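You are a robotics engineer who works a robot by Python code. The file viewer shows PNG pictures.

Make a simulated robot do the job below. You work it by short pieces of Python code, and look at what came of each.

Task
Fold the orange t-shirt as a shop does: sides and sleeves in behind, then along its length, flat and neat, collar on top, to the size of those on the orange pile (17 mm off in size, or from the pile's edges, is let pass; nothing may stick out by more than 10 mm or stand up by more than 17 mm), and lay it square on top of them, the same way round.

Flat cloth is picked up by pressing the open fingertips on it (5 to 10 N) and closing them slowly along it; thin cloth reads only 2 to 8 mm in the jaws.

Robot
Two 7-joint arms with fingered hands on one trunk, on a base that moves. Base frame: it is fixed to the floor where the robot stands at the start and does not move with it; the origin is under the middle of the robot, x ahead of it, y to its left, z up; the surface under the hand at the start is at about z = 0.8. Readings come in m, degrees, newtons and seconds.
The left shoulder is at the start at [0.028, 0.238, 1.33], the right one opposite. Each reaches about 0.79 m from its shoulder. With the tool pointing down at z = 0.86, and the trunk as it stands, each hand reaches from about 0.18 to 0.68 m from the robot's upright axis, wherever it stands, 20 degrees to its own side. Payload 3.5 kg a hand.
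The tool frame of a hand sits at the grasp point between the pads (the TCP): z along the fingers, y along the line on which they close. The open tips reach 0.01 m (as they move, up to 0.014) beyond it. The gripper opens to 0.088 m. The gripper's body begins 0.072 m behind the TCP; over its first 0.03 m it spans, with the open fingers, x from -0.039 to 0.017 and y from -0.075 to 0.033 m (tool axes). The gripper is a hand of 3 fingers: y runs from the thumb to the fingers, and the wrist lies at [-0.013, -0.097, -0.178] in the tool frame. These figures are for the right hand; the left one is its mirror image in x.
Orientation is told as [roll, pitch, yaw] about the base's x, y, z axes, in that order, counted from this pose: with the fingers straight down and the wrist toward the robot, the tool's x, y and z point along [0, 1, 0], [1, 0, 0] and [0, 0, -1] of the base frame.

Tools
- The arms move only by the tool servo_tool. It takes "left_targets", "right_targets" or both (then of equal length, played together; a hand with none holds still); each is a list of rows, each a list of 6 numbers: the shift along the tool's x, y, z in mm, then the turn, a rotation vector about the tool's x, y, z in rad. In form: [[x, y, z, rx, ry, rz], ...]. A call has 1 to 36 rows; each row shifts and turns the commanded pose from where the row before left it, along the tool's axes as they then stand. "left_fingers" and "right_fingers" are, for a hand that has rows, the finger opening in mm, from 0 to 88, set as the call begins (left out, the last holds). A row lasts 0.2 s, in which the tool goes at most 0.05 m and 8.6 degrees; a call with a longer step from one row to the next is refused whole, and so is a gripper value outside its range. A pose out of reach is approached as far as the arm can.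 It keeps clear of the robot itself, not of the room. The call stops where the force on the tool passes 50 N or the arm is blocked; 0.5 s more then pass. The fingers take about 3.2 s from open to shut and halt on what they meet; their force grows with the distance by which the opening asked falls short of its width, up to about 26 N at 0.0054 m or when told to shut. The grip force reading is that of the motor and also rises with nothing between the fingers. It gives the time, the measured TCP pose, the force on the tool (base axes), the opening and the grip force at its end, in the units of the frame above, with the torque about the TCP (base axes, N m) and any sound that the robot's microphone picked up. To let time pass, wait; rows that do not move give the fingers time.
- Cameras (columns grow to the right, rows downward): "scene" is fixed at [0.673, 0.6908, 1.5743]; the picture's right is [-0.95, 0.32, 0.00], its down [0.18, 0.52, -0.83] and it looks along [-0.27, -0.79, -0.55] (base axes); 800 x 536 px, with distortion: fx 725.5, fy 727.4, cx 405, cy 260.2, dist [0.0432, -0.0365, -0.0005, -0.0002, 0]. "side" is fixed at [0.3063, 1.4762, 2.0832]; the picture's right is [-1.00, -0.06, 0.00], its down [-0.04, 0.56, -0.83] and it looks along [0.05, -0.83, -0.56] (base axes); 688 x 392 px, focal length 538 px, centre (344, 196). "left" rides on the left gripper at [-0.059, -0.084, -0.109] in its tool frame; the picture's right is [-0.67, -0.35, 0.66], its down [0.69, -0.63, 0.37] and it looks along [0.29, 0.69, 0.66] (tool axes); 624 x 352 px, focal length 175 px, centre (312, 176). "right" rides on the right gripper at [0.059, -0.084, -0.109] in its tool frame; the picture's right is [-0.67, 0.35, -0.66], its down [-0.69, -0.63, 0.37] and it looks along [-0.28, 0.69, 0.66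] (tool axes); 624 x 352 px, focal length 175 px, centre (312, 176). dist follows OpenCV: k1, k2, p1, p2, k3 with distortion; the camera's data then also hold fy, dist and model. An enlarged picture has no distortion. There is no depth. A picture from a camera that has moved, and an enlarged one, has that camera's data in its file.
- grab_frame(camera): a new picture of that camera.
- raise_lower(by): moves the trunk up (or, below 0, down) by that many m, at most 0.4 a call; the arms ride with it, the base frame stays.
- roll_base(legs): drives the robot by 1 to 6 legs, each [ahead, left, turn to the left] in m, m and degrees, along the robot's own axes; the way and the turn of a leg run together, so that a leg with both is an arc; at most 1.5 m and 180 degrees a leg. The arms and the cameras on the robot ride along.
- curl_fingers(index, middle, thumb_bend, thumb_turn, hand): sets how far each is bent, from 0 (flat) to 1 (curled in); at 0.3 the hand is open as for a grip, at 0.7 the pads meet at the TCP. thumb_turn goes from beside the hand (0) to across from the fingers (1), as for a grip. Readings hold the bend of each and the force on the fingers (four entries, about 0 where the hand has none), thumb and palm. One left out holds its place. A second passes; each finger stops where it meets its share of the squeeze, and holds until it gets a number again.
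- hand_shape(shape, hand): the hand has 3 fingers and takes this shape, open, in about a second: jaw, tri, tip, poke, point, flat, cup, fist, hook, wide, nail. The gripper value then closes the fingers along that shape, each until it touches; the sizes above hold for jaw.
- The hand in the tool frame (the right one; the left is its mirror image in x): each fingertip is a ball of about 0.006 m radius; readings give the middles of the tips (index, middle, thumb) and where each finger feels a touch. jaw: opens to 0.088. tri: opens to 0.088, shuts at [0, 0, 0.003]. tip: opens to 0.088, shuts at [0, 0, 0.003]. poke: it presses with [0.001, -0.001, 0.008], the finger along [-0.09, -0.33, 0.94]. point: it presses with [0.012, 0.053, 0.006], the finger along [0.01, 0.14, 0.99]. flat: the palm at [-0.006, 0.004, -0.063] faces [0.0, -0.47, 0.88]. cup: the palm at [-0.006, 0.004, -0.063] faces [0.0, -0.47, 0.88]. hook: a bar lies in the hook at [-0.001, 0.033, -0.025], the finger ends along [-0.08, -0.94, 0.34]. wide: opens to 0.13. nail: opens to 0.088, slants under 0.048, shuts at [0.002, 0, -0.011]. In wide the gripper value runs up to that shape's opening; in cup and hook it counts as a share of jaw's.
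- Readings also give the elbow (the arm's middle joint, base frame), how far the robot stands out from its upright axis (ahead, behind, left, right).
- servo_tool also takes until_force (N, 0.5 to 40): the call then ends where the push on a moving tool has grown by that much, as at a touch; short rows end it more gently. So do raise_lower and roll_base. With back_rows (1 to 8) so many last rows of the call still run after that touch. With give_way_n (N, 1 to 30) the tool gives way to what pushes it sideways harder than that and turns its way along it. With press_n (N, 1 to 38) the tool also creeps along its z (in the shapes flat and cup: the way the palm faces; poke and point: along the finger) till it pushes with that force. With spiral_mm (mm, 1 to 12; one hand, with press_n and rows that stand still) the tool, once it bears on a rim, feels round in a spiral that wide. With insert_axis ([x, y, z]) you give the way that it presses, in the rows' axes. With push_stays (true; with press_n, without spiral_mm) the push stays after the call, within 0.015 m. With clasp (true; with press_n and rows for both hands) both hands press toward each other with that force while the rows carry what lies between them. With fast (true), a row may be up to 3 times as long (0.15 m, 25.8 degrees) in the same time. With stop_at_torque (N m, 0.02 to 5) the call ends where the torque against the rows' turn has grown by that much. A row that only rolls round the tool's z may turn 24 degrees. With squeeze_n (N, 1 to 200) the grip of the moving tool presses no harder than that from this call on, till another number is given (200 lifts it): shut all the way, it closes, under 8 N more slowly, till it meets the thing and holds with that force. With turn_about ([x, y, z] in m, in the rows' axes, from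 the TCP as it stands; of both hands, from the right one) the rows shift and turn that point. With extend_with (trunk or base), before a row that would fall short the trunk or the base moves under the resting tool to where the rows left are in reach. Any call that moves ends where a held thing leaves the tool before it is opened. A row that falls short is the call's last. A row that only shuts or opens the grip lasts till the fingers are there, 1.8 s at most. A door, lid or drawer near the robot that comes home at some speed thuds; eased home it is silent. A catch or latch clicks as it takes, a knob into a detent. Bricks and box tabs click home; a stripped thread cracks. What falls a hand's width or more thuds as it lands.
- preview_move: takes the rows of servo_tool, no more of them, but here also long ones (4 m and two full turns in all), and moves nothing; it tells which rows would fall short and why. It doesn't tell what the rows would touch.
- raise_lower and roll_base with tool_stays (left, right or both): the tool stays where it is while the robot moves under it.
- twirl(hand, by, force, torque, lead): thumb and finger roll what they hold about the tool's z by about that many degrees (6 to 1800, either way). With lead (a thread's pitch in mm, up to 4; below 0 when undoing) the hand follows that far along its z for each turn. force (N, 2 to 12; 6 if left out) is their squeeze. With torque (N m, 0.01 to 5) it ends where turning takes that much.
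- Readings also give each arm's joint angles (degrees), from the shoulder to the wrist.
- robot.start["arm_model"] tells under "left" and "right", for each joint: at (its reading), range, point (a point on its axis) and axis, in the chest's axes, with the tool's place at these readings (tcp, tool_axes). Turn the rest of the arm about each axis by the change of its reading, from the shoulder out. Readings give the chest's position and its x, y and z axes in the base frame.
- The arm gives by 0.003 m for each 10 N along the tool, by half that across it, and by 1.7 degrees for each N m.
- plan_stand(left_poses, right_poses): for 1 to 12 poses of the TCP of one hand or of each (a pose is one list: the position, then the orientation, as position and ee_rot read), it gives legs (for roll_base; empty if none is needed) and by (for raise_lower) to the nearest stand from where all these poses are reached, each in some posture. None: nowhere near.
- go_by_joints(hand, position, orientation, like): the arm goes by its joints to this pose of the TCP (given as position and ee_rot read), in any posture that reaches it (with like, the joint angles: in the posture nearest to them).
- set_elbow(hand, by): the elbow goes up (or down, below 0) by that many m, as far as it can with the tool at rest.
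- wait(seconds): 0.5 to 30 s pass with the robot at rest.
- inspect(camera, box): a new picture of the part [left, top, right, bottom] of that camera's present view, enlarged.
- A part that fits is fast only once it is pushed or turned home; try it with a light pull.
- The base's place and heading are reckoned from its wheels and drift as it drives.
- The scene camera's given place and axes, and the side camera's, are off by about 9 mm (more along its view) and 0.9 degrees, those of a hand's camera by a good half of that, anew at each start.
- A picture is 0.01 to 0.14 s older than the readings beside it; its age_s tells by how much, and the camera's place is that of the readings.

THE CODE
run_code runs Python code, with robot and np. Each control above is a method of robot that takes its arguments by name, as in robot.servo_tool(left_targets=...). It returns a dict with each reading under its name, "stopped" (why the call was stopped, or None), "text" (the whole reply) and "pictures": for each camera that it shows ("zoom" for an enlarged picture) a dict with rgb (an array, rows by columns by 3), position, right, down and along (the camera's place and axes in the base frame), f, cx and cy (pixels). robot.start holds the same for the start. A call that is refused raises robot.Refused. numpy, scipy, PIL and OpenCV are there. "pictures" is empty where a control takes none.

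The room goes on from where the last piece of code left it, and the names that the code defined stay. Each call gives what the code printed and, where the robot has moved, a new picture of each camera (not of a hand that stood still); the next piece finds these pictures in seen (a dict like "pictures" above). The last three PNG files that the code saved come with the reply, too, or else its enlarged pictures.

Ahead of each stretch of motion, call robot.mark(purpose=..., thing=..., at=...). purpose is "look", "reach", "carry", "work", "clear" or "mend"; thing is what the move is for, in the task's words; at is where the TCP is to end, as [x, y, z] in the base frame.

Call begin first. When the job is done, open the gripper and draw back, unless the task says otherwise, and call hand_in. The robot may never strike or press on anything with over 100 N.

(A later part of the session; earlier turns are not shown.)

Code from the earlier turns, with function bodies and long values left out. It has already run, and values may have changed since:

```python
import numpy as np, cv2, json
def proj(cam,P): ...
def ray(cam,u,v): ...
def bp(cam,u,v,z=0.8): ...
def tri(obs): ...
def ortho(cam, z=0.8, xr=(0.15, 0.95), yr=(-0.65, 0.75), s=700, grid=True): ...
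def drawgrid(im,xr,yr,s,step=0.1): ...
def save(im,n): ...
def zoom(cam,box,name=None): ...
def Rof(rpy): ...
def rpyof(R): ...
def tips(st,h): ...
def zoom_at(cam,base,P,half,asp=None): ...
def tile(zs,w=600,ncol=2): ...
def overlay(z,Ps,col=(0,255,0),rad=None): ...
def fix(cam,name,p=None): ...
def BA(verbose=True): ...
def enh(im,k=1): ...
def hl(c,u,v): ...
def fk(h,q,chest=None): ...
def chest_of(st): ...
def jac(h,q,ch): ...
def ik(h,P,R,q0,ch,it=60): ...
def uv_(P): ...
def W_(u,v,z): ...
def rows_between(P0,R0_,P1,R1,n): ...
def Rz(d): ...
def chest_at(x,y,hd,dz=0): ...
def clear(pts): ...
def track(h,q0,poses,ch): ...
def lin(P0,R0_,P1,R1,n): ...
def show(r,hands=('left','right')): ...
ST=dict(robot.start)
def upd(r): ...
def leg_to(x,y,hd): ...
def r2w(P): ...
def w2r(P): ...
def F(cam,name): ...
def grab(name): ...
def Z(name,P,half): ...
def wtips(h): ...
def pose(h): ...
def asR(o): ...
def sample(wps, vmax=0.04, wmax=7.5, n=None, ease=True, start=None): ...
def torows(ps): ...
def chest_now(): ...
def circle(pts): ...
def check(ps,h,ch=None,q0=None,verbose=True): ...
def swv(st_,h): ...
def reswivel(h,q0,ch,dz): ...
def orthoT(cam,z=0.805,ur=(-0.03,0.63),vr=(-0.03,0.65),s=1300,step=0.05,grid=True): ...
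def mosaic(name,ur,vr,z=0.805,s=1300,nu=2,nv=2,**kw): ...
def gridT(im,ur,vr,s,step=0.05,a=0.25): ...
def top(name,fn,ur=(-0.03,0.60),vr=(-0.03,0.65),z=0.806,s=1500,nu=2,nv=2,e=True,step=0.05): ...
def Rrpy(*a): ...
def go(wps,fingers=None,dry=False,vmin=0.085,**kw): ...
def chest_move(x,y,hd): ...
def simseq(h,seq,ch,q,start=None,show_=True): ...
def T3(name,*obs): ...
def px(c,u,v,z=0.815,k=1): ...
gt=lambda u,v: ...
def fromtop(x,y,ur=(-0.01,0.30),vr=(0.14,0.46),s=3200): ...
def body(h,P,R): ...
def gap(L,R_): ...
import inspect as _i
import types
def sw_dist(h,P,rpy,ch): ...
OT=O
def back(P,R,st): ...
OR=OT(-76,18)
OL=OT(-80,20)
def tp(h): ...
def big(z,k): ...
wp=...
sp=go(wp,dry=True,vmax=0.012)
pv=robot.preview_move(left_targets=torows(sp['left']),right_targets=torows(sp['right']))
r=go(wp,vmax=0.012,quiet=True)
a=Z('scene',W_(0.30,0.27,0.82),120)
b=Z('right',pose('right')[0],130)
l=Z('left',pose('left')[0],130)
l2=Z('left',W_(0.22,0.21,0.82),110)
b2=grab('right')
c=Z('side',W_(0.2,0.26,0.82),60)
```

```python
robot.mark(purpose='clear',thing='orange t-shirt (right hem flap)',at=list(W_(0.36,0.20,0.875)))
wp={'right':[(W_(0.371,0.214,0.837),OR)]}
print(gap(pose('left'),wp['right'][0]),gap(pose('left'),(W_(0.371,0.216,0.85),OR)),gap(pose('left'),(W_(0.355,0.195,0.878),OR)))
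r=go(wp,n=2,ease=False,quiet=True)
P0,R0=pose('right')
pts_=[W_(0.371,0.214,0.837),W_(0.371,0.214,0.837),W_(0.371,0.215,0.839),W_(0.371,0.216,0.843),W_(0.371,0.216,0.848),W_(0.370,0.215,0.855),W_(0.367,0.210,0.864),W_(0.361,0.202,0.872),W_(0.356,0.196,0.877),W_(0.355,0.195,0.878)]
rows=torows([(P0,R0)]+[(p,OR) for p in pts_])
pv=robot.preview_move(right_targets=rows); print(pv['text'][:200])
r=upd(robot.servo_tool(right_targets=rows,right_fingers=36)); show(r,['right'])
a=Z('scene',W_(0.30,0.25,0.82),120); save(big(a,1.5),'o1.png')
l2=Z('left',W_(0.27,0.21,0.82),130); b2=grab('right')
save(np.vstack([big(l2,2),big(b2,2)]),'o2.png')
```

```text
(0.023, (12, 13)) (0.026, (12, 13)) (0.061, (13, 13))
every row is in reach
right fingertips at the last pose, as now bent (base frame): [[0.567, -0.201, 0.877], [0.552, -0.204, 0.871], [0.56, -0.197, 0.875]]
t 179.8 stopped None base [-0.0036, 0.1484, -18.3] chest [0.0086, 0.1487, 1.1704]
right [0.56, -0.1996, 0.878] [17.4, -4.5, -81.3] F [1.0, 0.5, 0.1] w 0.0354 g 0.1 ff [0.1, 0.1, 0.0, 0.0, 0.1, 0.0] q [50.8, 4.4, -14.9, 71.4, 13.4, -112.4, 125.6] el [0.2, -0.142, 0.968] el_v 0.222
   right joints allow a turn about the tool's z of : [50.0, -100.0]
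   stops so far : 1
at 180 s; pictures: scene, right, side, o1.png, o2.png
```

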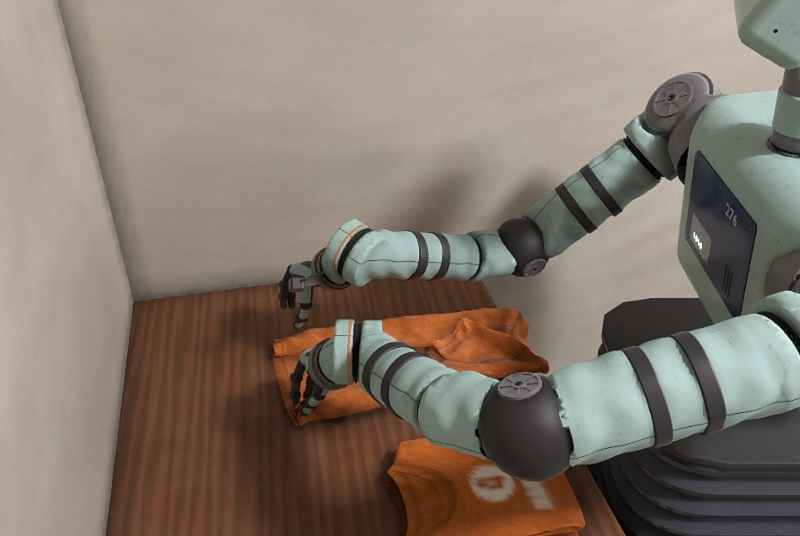

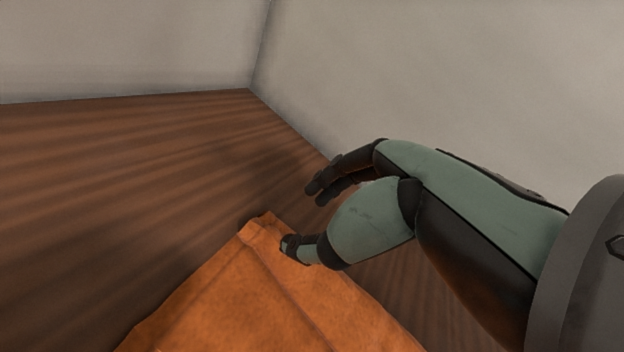

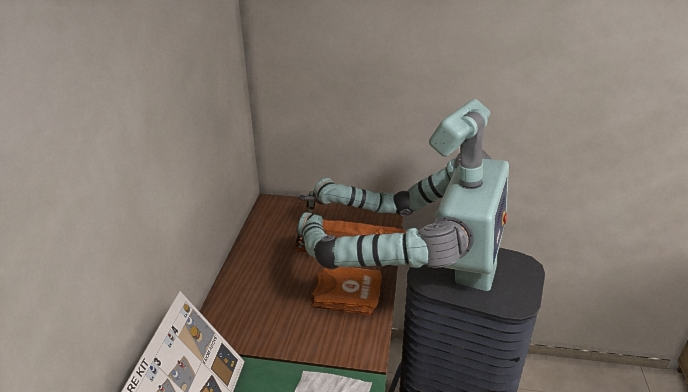

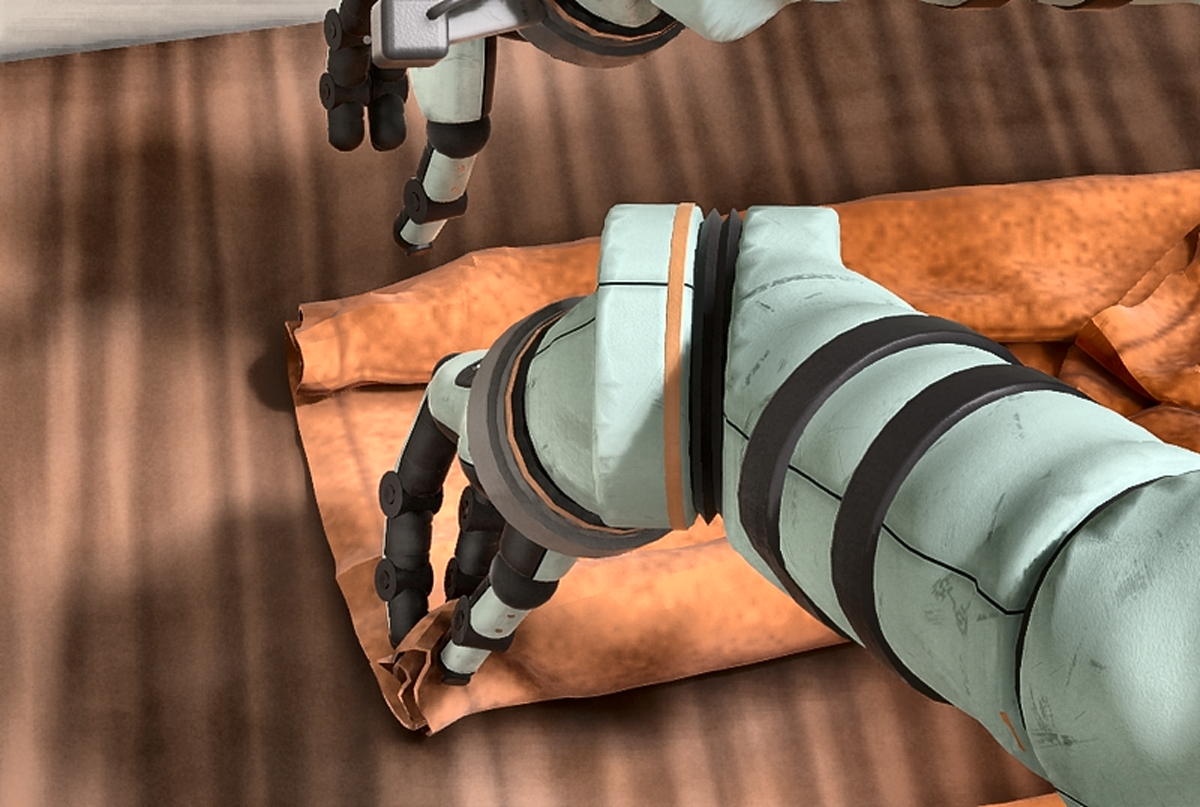

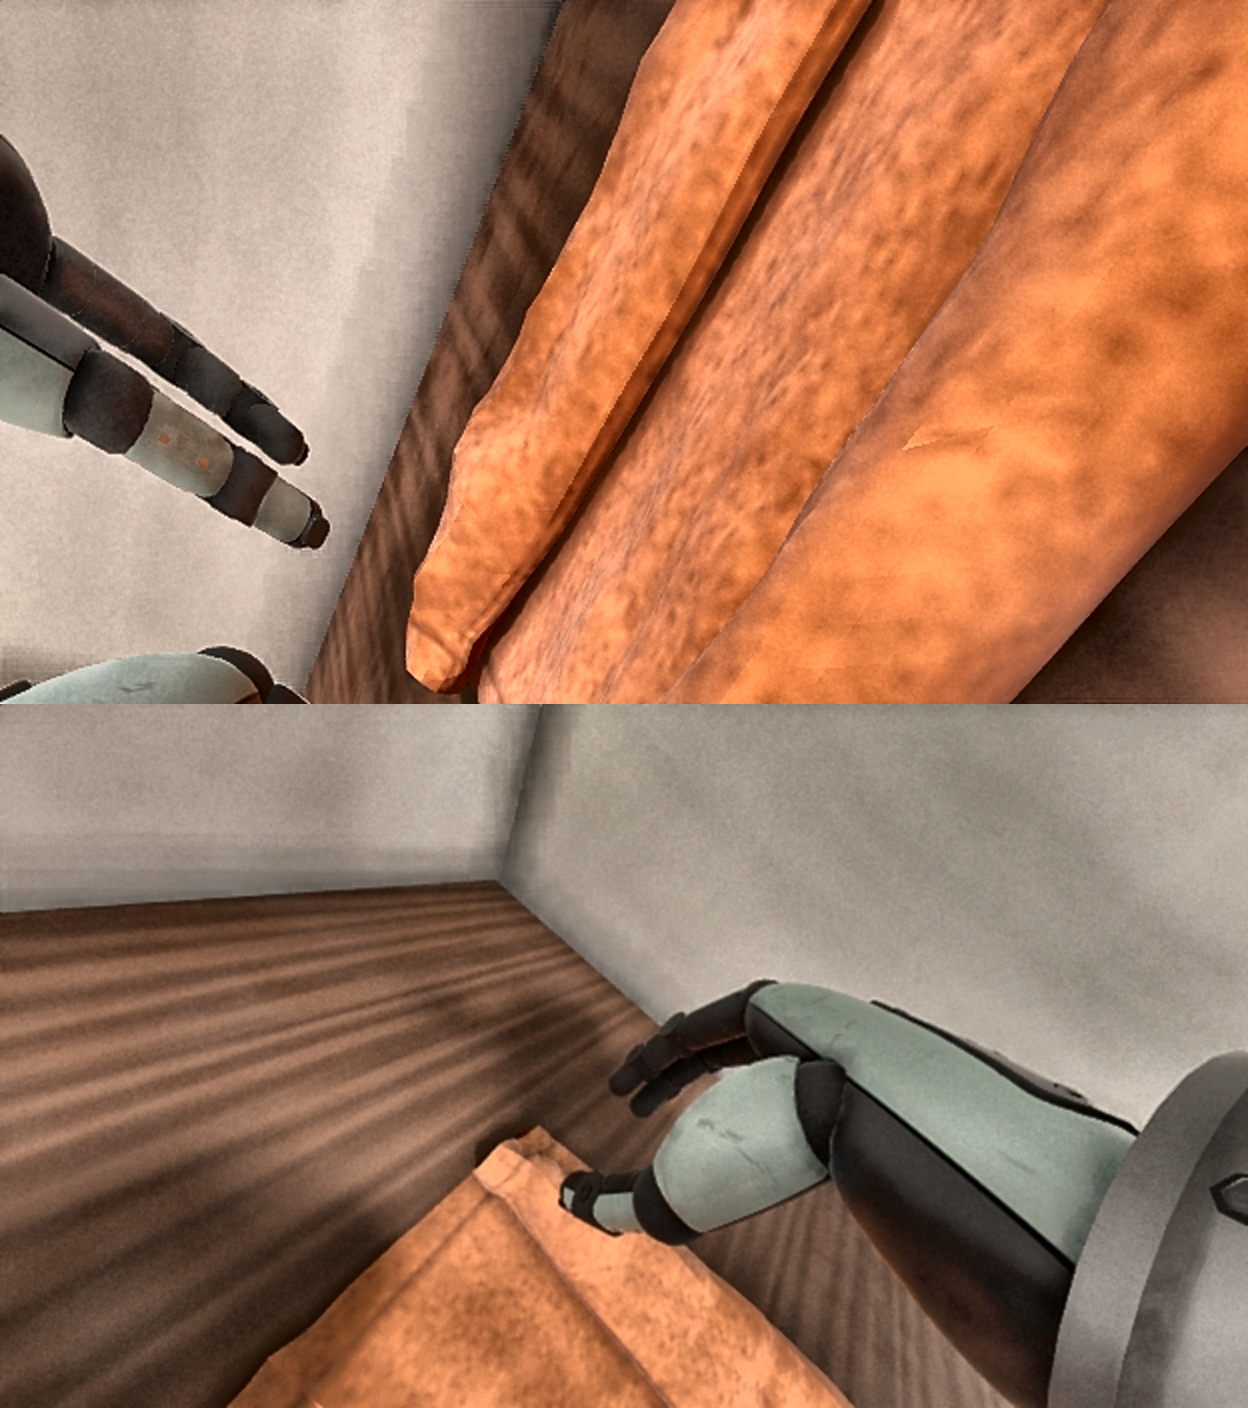

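```python
b=Z('right',W_(0.36,0.21,0.82),110); save(big(b,2),'o1.png')
ims=[top(n,None,ur=(0.1,0.42),vr=(0.12,0.40),z=0.814,s=2200,step=0.02) for n in ('scene','right','left')]
save(np.hstack(ims),'o2.png')
```

```text
at 180 s; pictures: o1.png, o2.png
```

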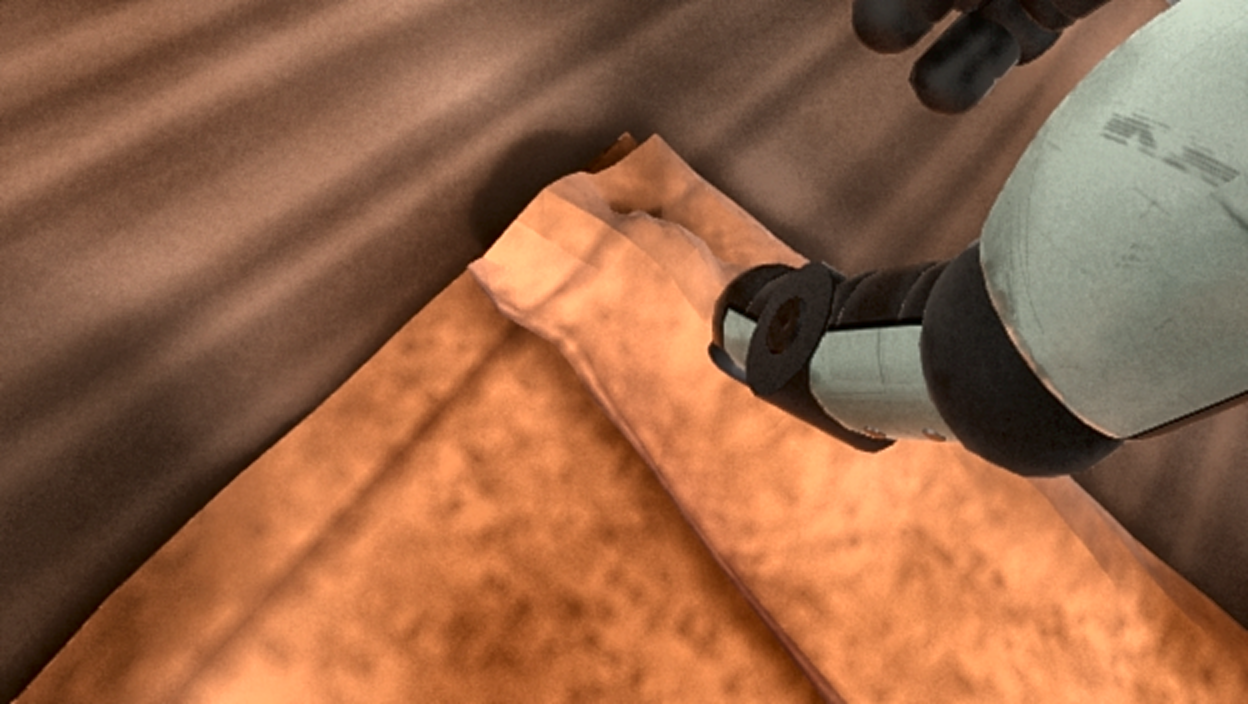

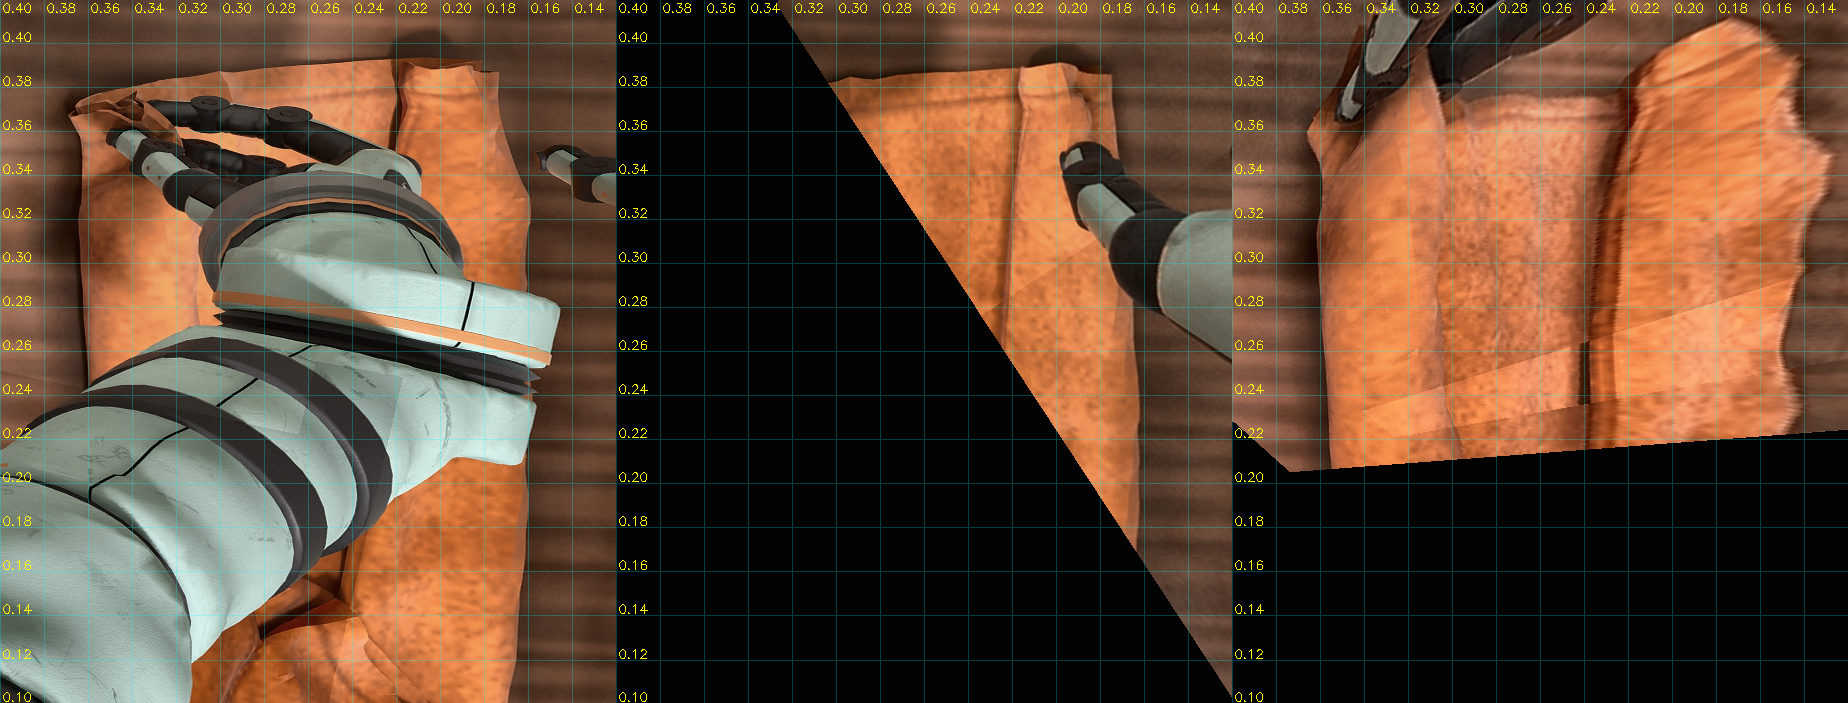

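```python
ORh=OT(15); OLh=OT(-30)
Rh=W_(0.374,0.194,0.8125)
wp={'right':[(W_(0.370,0.190,0.868),ORh)]}
sp=go(wp,dry=True); print(min(gap(pose('left'),b_)[0] for b_ in sp['right']))
print('gap at the end of the left pull',gap((W_(0.358,0.295,0.83),OL),(Rh,ORh)),gap((W_(0.358,0.295,0.86),OL),(Rh,ORh)),gap((W_(0.362,0.32,0.8125),OLh),(Rh,ORh)))
pv=robot.preview_move(right_targets=torows(sp['right'])); assert pv['text'].startswith('every row')
robot.mark(purpose='reach',thing='orange t-shirt (right hem corner)',at=list(Rh))
r=go(wp,fingers={'right':39})
r=upd(robot.set_elbow(hand='right',by=-0.035)); show(r,['right']); print(swv(ST,'right'))
```

```text
right rows 15 maxerr 0.0405 end q [ 110.  -21.  145.   67. -125.  -21.   65.] elbow [0.277 0.009 1.17 ] min elbow v 0.328 worst-case v 0.119 swivel end -119
['every row is in reach', 'right fingertips at the last pose, as now bent (base frame): [[0.591, -0.181, 0.859], [0.593, -0.195, 0.859], [0.544, -0.194, 0.862]]']
0.014
gap at the end of the left pull (-0.002, (11, 14)) (-0.014, (8, 14)) (0.021, (8, 14))
Traceback (most recent call last):
  File "code113", line 8, in <module>
    r=go(wp,fingers={'right':39})
  File "code54", line 10, in go
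    raise RuntimeError('guard: elbow v %.3f wrist v %.3f limit margin %.1f err %.4f'%(m,mw,lim,max(a[1] for a in o)))
RuntimeError: guard: elbow v 0.328 wrist v 0.232 limit margin 2.0 err 0.0405
at 180 s; pictures: scene, side
```

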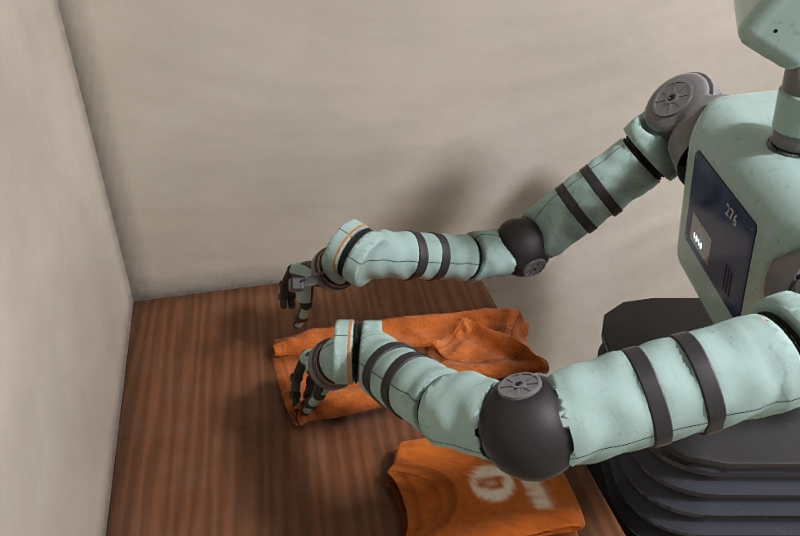

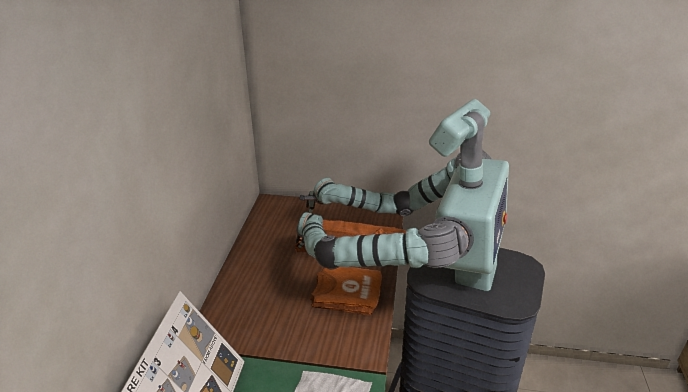

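```python
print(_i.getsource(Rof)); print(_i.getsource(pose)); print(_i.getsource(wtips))
import dis
used=set()
def walk(co):
    for ins in dis.get_instructions(co):
        if ins.opname=='LOAD_GLOBAL': used.add(ins.argval)
    for c_ in co.co_consts:
        if isinstance(c_,types.CodeType): walk(c_)
for k_,v_ in list(globals().items()):
    if isinstance(v_,types.FunctionType) and v_.__globals__ is globals(): walk(v_.__code__)
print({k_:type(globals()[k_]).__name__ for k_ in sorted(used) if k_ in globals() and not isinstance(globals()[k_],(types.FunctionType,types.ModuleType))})
R0=np.array([[0,1,0],[1,0,0],[0,0,-1.]]).T
print(np.abs(OT(-76,18)-OR).max())
```

```text
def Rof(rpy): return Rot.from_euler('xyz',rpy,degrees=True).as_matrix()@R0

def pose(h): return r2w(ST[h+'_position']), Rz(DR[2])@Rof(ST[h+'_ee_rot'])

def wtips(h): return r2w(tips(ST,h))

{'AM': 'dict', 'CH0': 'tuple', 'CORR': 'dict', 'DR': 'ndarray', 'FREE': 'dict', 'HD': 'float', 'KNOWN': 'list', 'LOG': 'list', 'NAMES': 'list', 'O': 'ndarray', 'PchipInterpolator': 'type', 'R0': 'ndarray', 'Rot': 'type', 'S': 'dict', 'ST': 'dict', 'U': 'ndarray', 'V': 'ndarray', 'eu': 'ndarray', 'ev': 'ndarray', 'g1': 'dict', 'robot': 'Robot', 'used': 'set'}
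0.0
at 180 s; pictures: none, as the robot has not moved
```

```python
ORh=OT(15); OLh=OT(-30); OL2=OT(-80,14)
Lp=pose('left')[0]
wp={'right':[(W_(0.362,0.172,0.876),OT(-35,10)),(W_(0.368,0.165,0.872),OT(0,3)),(W_(0.370,0.165,0.870),ORh)],
    'left':[(Lp,OL),(W_(0.358,0.325,0.842),OT(-80,17)),(W_(0.360,0.296,0.836),OL2)]}
sp=go(wp,dry=True,vmax=0.012); print([gap(a_,b_)[0] for a_,b_ in zip(sp['left'],sp['right'])])
print('gap at the end of the left pull',gap((W_(0.36,0.296,0.87),OL2),wp['right'][-1]),gap((W_(0.362,0.32,0.8125),OLh),(W_(0.374,0.194,0.8125),ORh)))
```

```text
right rows 15 maxerr 0.0000 end q [ 58.  32. -31.  61.  72. -70.  14.] elbow [ 0.193 -0.264  1.034] min elbow v 0.096 worst-case v 0.059 swivel end 51
left rows 15 maxerr 0.0002 end q [ 81.  16. -82.  49.  94. -37. -13.] elbow [0.406 0.242 1.094] min elbow v 0.623 worst-case v 0.361 swivel end -92
['every row is in reach', 'left fingertips at the last pose, as now bent (base frame): [[0.57, -0.103, 0.831], [0.584, -0.101, 0.835], [0.572, -0.091, 0.833]]', 'right fingertips at the last pose, as now bent (base frame): [[0.596, -0.223, 0.867], [0.598, -0.237, 0.867], [0.548, -0.236, 0.867]]']
[0.06, 0.063, 0.062, 0.061, 0.061, 0.063, 0.067, 0.072, 0.076, 0.079, 0.083, 0.087, 0.092, 0.095, 0.083, 0.077]
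gap at the end of the left pull (0.075, (6, 5)) (0.034, (14, 14))
at 180 s; pictures: scene, side
```

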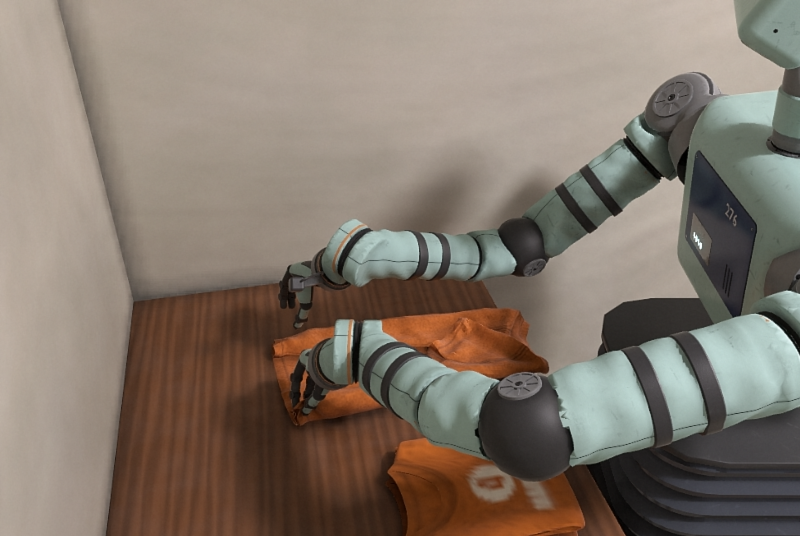

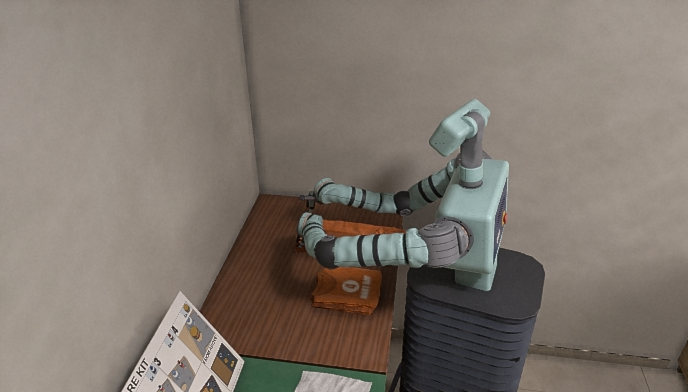

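```python
Rh=W_(0.374,0.194,0.8125)
gs=[gap((W_(0.36,0.296,z),OL),(Rh,ORh))[0] for z in (0.83,0.85,0.87)]; print(gs)
wp={'right':[(W_(0.372,0.192,0.865),ORh)]}
sp=go(wp,dry=True); print(min(gap(pose('left'),b_)[0] for b_ in sp['right']))
pv=robot.preview_move(right_targets=torows(sp['right'])); assert pv['text'].startswith('every row') and min(gs)>0.022
robot.mark(purpose='reach',thing='orange t-shirt (right hem corner)',at=list(Rh))
r=go(wp,fingers={'right':39})
r=upd(robot.set_elbow(hand='right',by=-0.035)); show(r,['right']); print(swv(ST,'right'))
b=Z('right',W_(0.36,0.23,0.82),130); save(big(b,2),'o1.png')
```

```text
[0.048, 0.043, 0.042]
right rows 15 maxerr 0.0002 end q [ 58.  29. -32.  62.  69. -70.  17.] elbow [ 0.198 -0.253  1.028] min elbow v 0.109 worst-case v 0.068 swivel end 50
['every row is in reach', 'right fingertips at the last pose, as now bent (base frame): [[0.6, -0.196, 0.862], [0.602, -0.21, 0.862], [0.553, -0.209, 0.862]]']
0.053
t 183.0 stopped None base [-0.0036, 0.1484, -18.3] chest [0.0086, 0.148, 1.1705]
right [0.5774, -0.2058, 0.8646] [0.1, -0.4, 10.2] F [-0.5, 1.1, 0.2] w 0.0369 g 0.1 ff [0.0, 0.0, 0.0, 0.0, 0.0, 0.0] q [58.1, 30.1, -32.9, 63.1, 69.6, -69.6, 17.9] el [0.193, -0.258, 1.029] el_v 0.106
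   right joints allow a turn about the tool's z of : [90.0, -40.0]
   stops so far : 1
t 184.1 stopped None base [-0.0036, 0.1484, -18.3] chest [0.0082, 0.1482, 1.1713]
right [0.5775, -0.205, 0.8648] [0.0, -0.1, 10.2] F [-1.5, 1.0, -0.5] w 0.0369 g 0.1 ff [0.0, 0.0, 0.1, 0.1, 0.0, 0.1] q [54.0, 18.4, -11.4, 62.3, 57.5, -80.6, 11.0] el [0.198, -0.214, 0.998] el_v 0.15
   stops so far : 1
26.924014748681603
at 184 s; pictures: scene, right, side, o1.png
```

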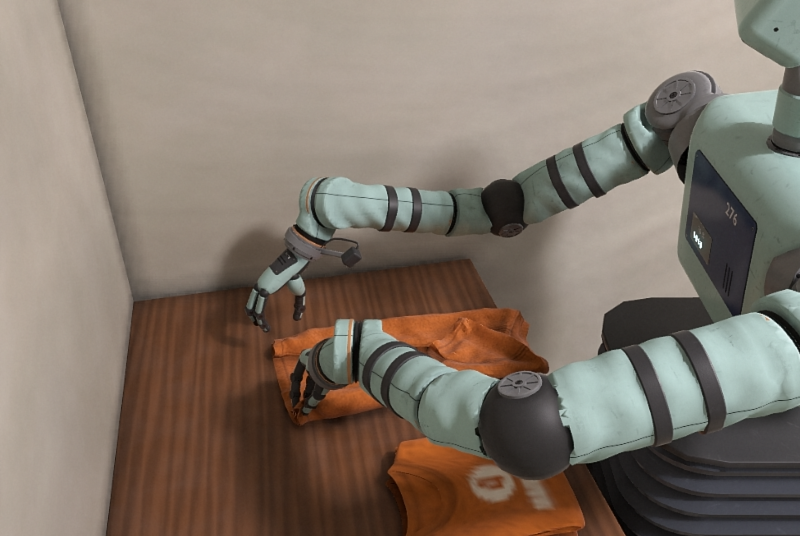

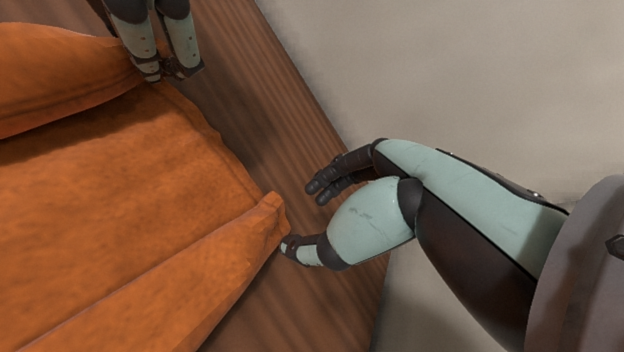

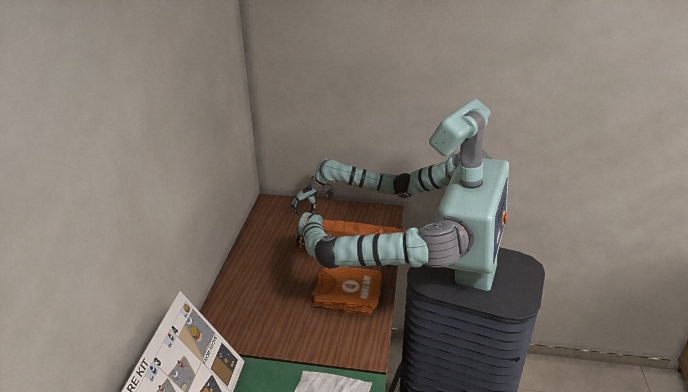

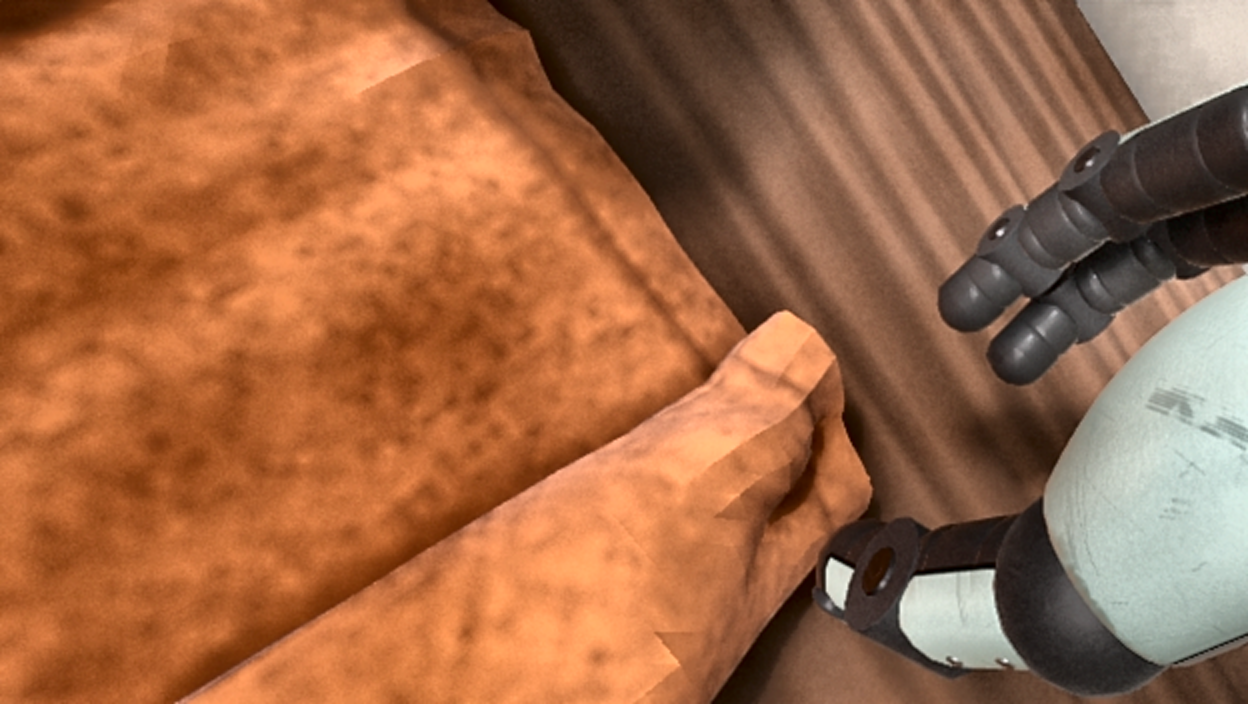

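```python
Rh=W_(0.374,0.197,0.8125); Lp=pose('left')[0]
robot.mark(purpose='work',thing='orange t-shirt (fold the left hem flap further in)',at=list(W_(0.360,0.296,0.836)))
wp={'right':[(Rh,ORh)]*3,'left':[(Lp,OL),(W_(0.358,0.324,0.843),OL),(W_(0.361,0.296,0.837),OL)]}
sp=sample(wp,vmax=0.012); print(min(gap(a_,b_)[0] for a_,b_ in zip(sp['left'],sp['right'])))
pv=robot.preview_move(left_targets=torows(sp['left']),right_targets=torows(sp['right'])); assert pv['text'].startswith('every row')
r=go(wp,vmax=0.012); print(tp('left'),tp('right'))
a=Z('scene',W_(0.30,0.27,0.82),120); save(big(a,1.5),'o1.png')
b=Z('right',W_(0.34,0.28,0.82),170); l=Z('left',W_(0.33,0.32,0.82),150)
save(np.vstack([big(b,1.8),big(l,1.8)]),'o2.png')
ims=[top(n,None,ur=(0.1,0.42),vr=(0.12,0.40),z=0.812,s=2200,step=0.02) for n in ('scene','left')]
save(np.hstack(ims),'o3.png')
```

```text
0.044
t 186.6 stopped None base [-0.0036, 0.1484, -18.3] chest [0.008, 0.1479, 1.171]
right [0.5794, -0.2003, 0.8128] [0.0, -0.1, 10.2] F [-0.9, -0.3, 1.6] w 0.0393 g 0.1 ff [0.1, 0.0, 0.0, 0.1, 0.0, 0.0] q [52.9, 16.4, -13.3, 54.7, 54.1, -70.3, 4.8] el [0.196, -0.203, 0.989] el_v 0.161
left [0.5742, -0.1007, 0.8369] [19.8, -3.4, -85.7] F [1.2, -0.7, 2.4] w 0.0 g 26.0 ff [0.1, 0.0, 0.0, 0.0, 0.0, 0.0] q [81.9, 18.5, -86.3, 56.4, 77.8, -31.8, 1.1] el [0.41, 0.254, 1.103] el_v 0.635
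   left joints allow a turn about the tool's z of : [0.0, 0.0]
   right joints allow a turn about the tool's z of : [70.0, -30.0]
   stops so far : 1
[[0.3571, 0.2925, 0.8318], [0.3711, 0.2967, 0.8367], [0.3579, 0.3056, 0.8332]] [[0.3963, 0.2088, 0.8094], [0.4003, 0.1943, 0.8092], [0.3485, 0.1906, 0.8105]]
at 187 s; pictures: scene, right, left, side, o1.png, o2.png, o3.png
```

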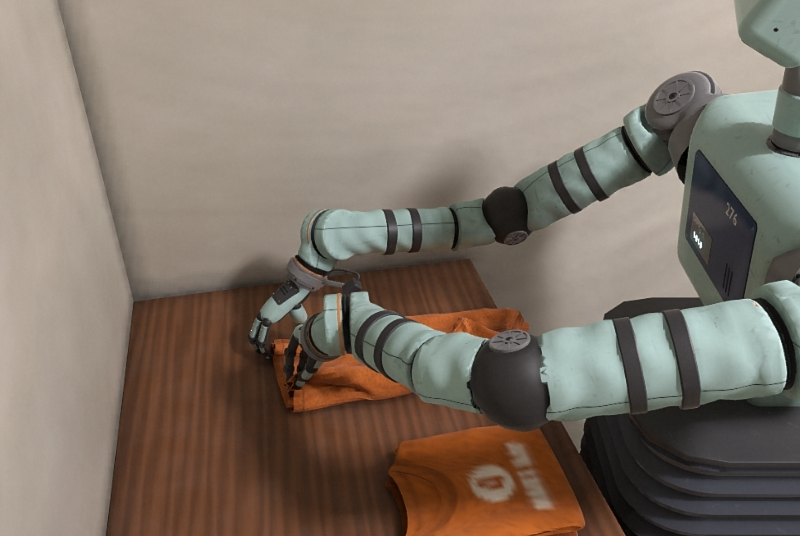

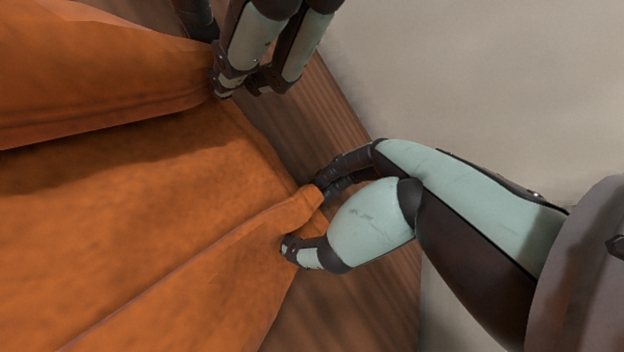

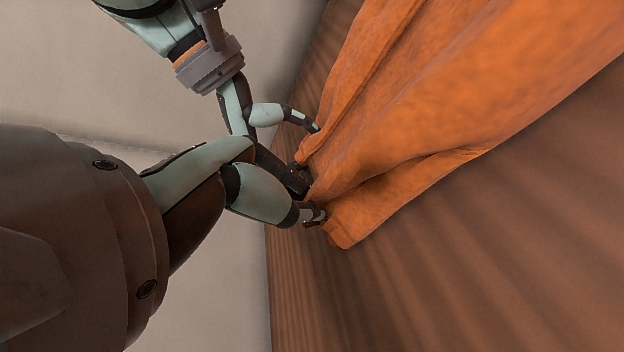

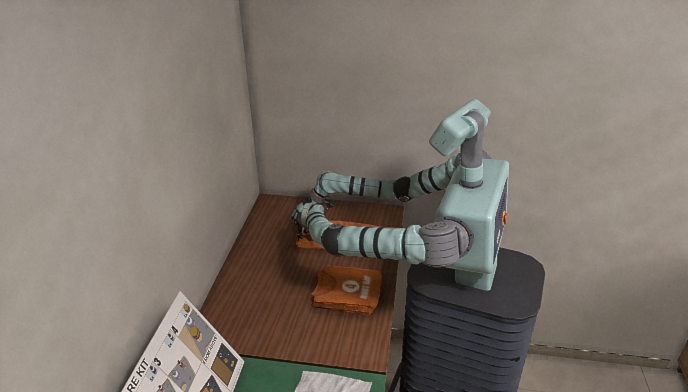

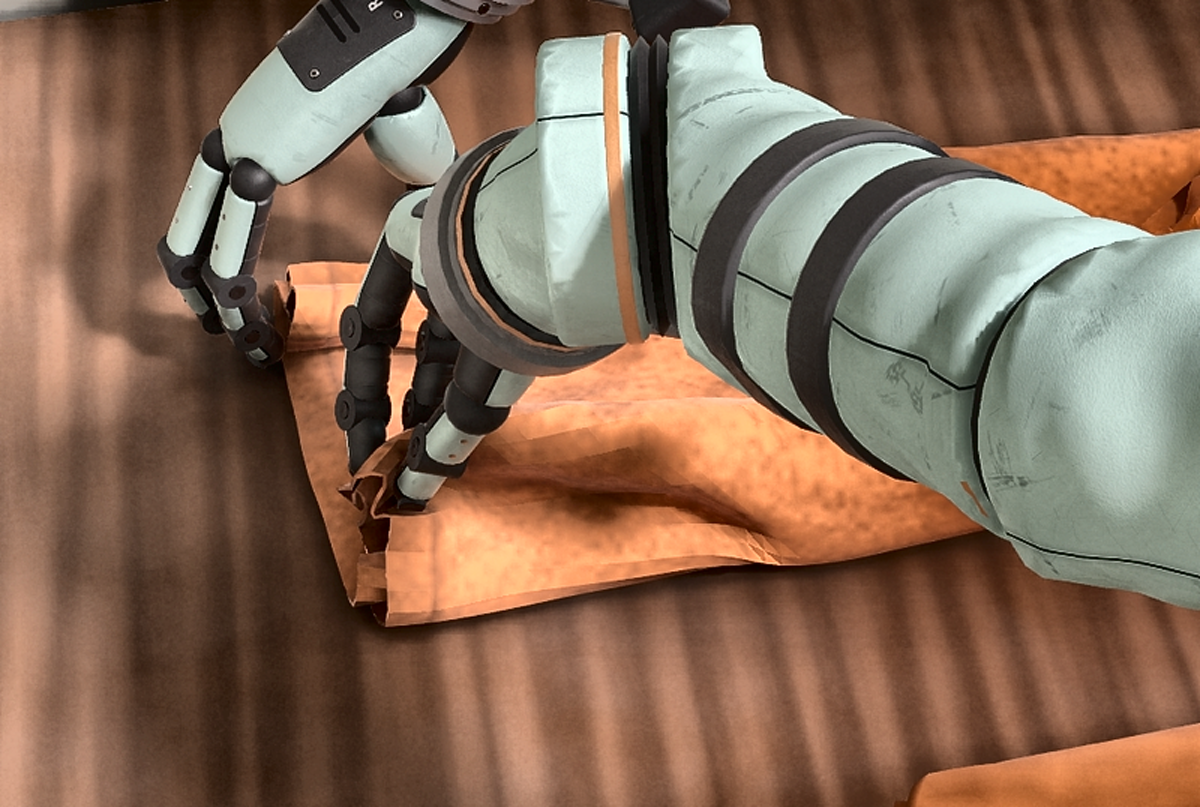

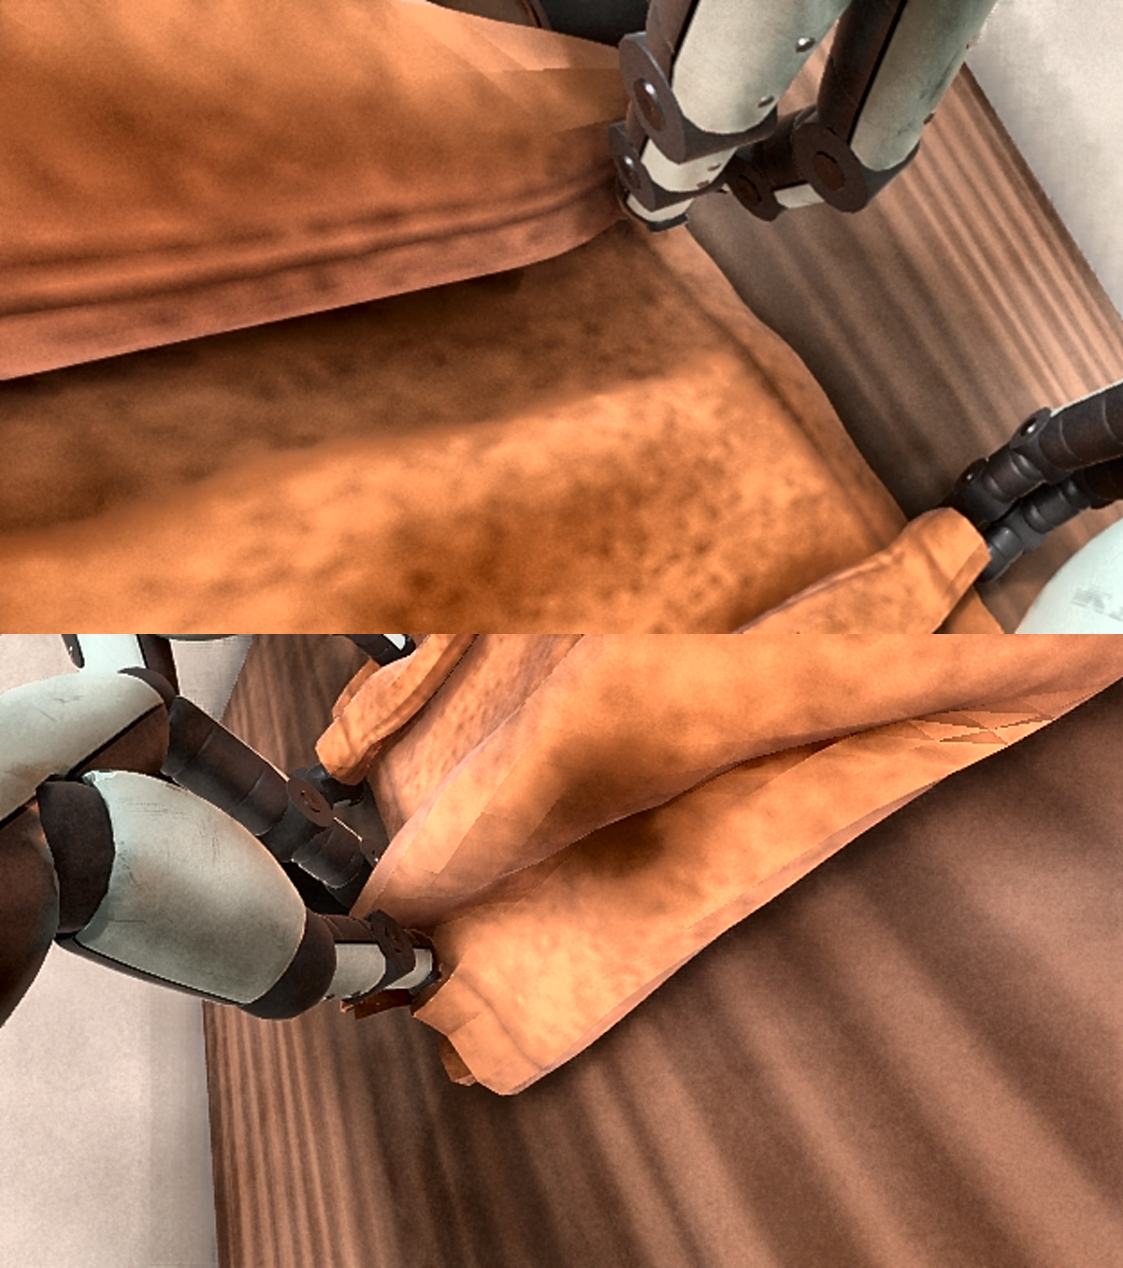

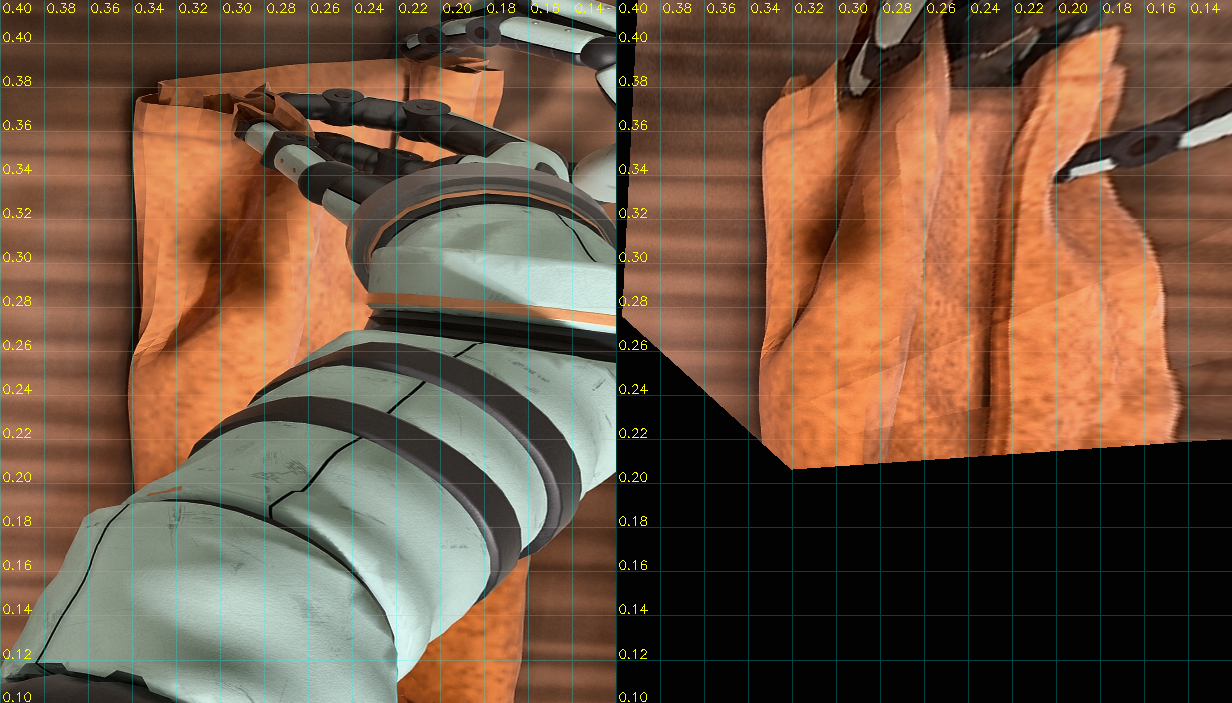

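```python
robot.mark(purpose='clear',thing='orange t-shirt (left hem flap)',at=list(W_(0.36,0.318,0.868)))
seq=[(W_(0.361,0.296,0.837),OL),(W_(0.361,0.296,0.837),OL),(W_(0.361,0.295,0.839),OL),(W_(0.361,0.294,0.843),OL),(W_(0.361,0.294,0.849),OL),(W_(0.361,0.295,0.857),OL),(W_(0.361,0.297,0.866),OL)]
rest=sample({'left':[(W_(0.361,0.306,0.878),OT(-62,13)),(W_(0.361,0.318,0.870),OLh)]},start={'left':seq[-1]},ease=True)['left'][1:]
ps=[pose('left')]+seq+rest; rows=torows(ps)
print(len(rows),min(gap(p_,pose('right'))[0] for p_ in ps)); check(ps,'left')
pv=robot.preview_move(left_targets=rows); print(pv['text'][:100]); assert pv['text'].startswith('every row')
r=upd(robot.servo_tool(left_targets=rows,left_fingers=39)); show(r,['left'])
a=Z('scene',W_(0.30,0.27,0.82),120); save(big(a,1.5),'o1.png')
b=Z('right',W_(0.34,0.28,0.82),170); l=Z('left',W_(0.33,0.30,0.82),170)
save(np.vstack([big(b,1.8),big(l,1.8)]),'o2.png')
ims=[top(n,None,ur=(0.1,0.42),vr=(0.12,0.40),z=0.812,s=2200,step=0.02) for n in ('scene','left','right')]
save(np.hstack(ims),'o3.png')
```

```text
17 0.041
left rows 17 maxerr 0.0002 end q [ 84.  19. -82.  61.  69. -60.  73.] elbow [0.416 0.251 1.119] min elbow v 0.630 worst-case v 0.359 swivel end -93
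every row is in reach
left fingertips at the last pose, as now bent (base frame): [[0.576, -0.083, 0
t 190.4 stopped None base [-0.0036, 0.1484, -18.3] chest [0.0081, 0.148, 1.1709]
left [0.5778, -0.0781, 0.8699] [0.0, -0.2, -35.0] F [0.4, -1.4, 2.1] w 0.0398 g 0.1 ff [0.0, 0.0, 0.0, 0.0, 0.1, 0.0] q [84.2, 19.9, -81.1, 62.4, 68.8, -60.9, 73.5] el [0.415, 0.255, 1.119] el_v 0.636
   left joints allow a turn about the tool's z of : [60.0, -50.0]
   stops so far : 1
at 190 s; pictures: scene, left, side, o1.png, o2.png, o3.png
```

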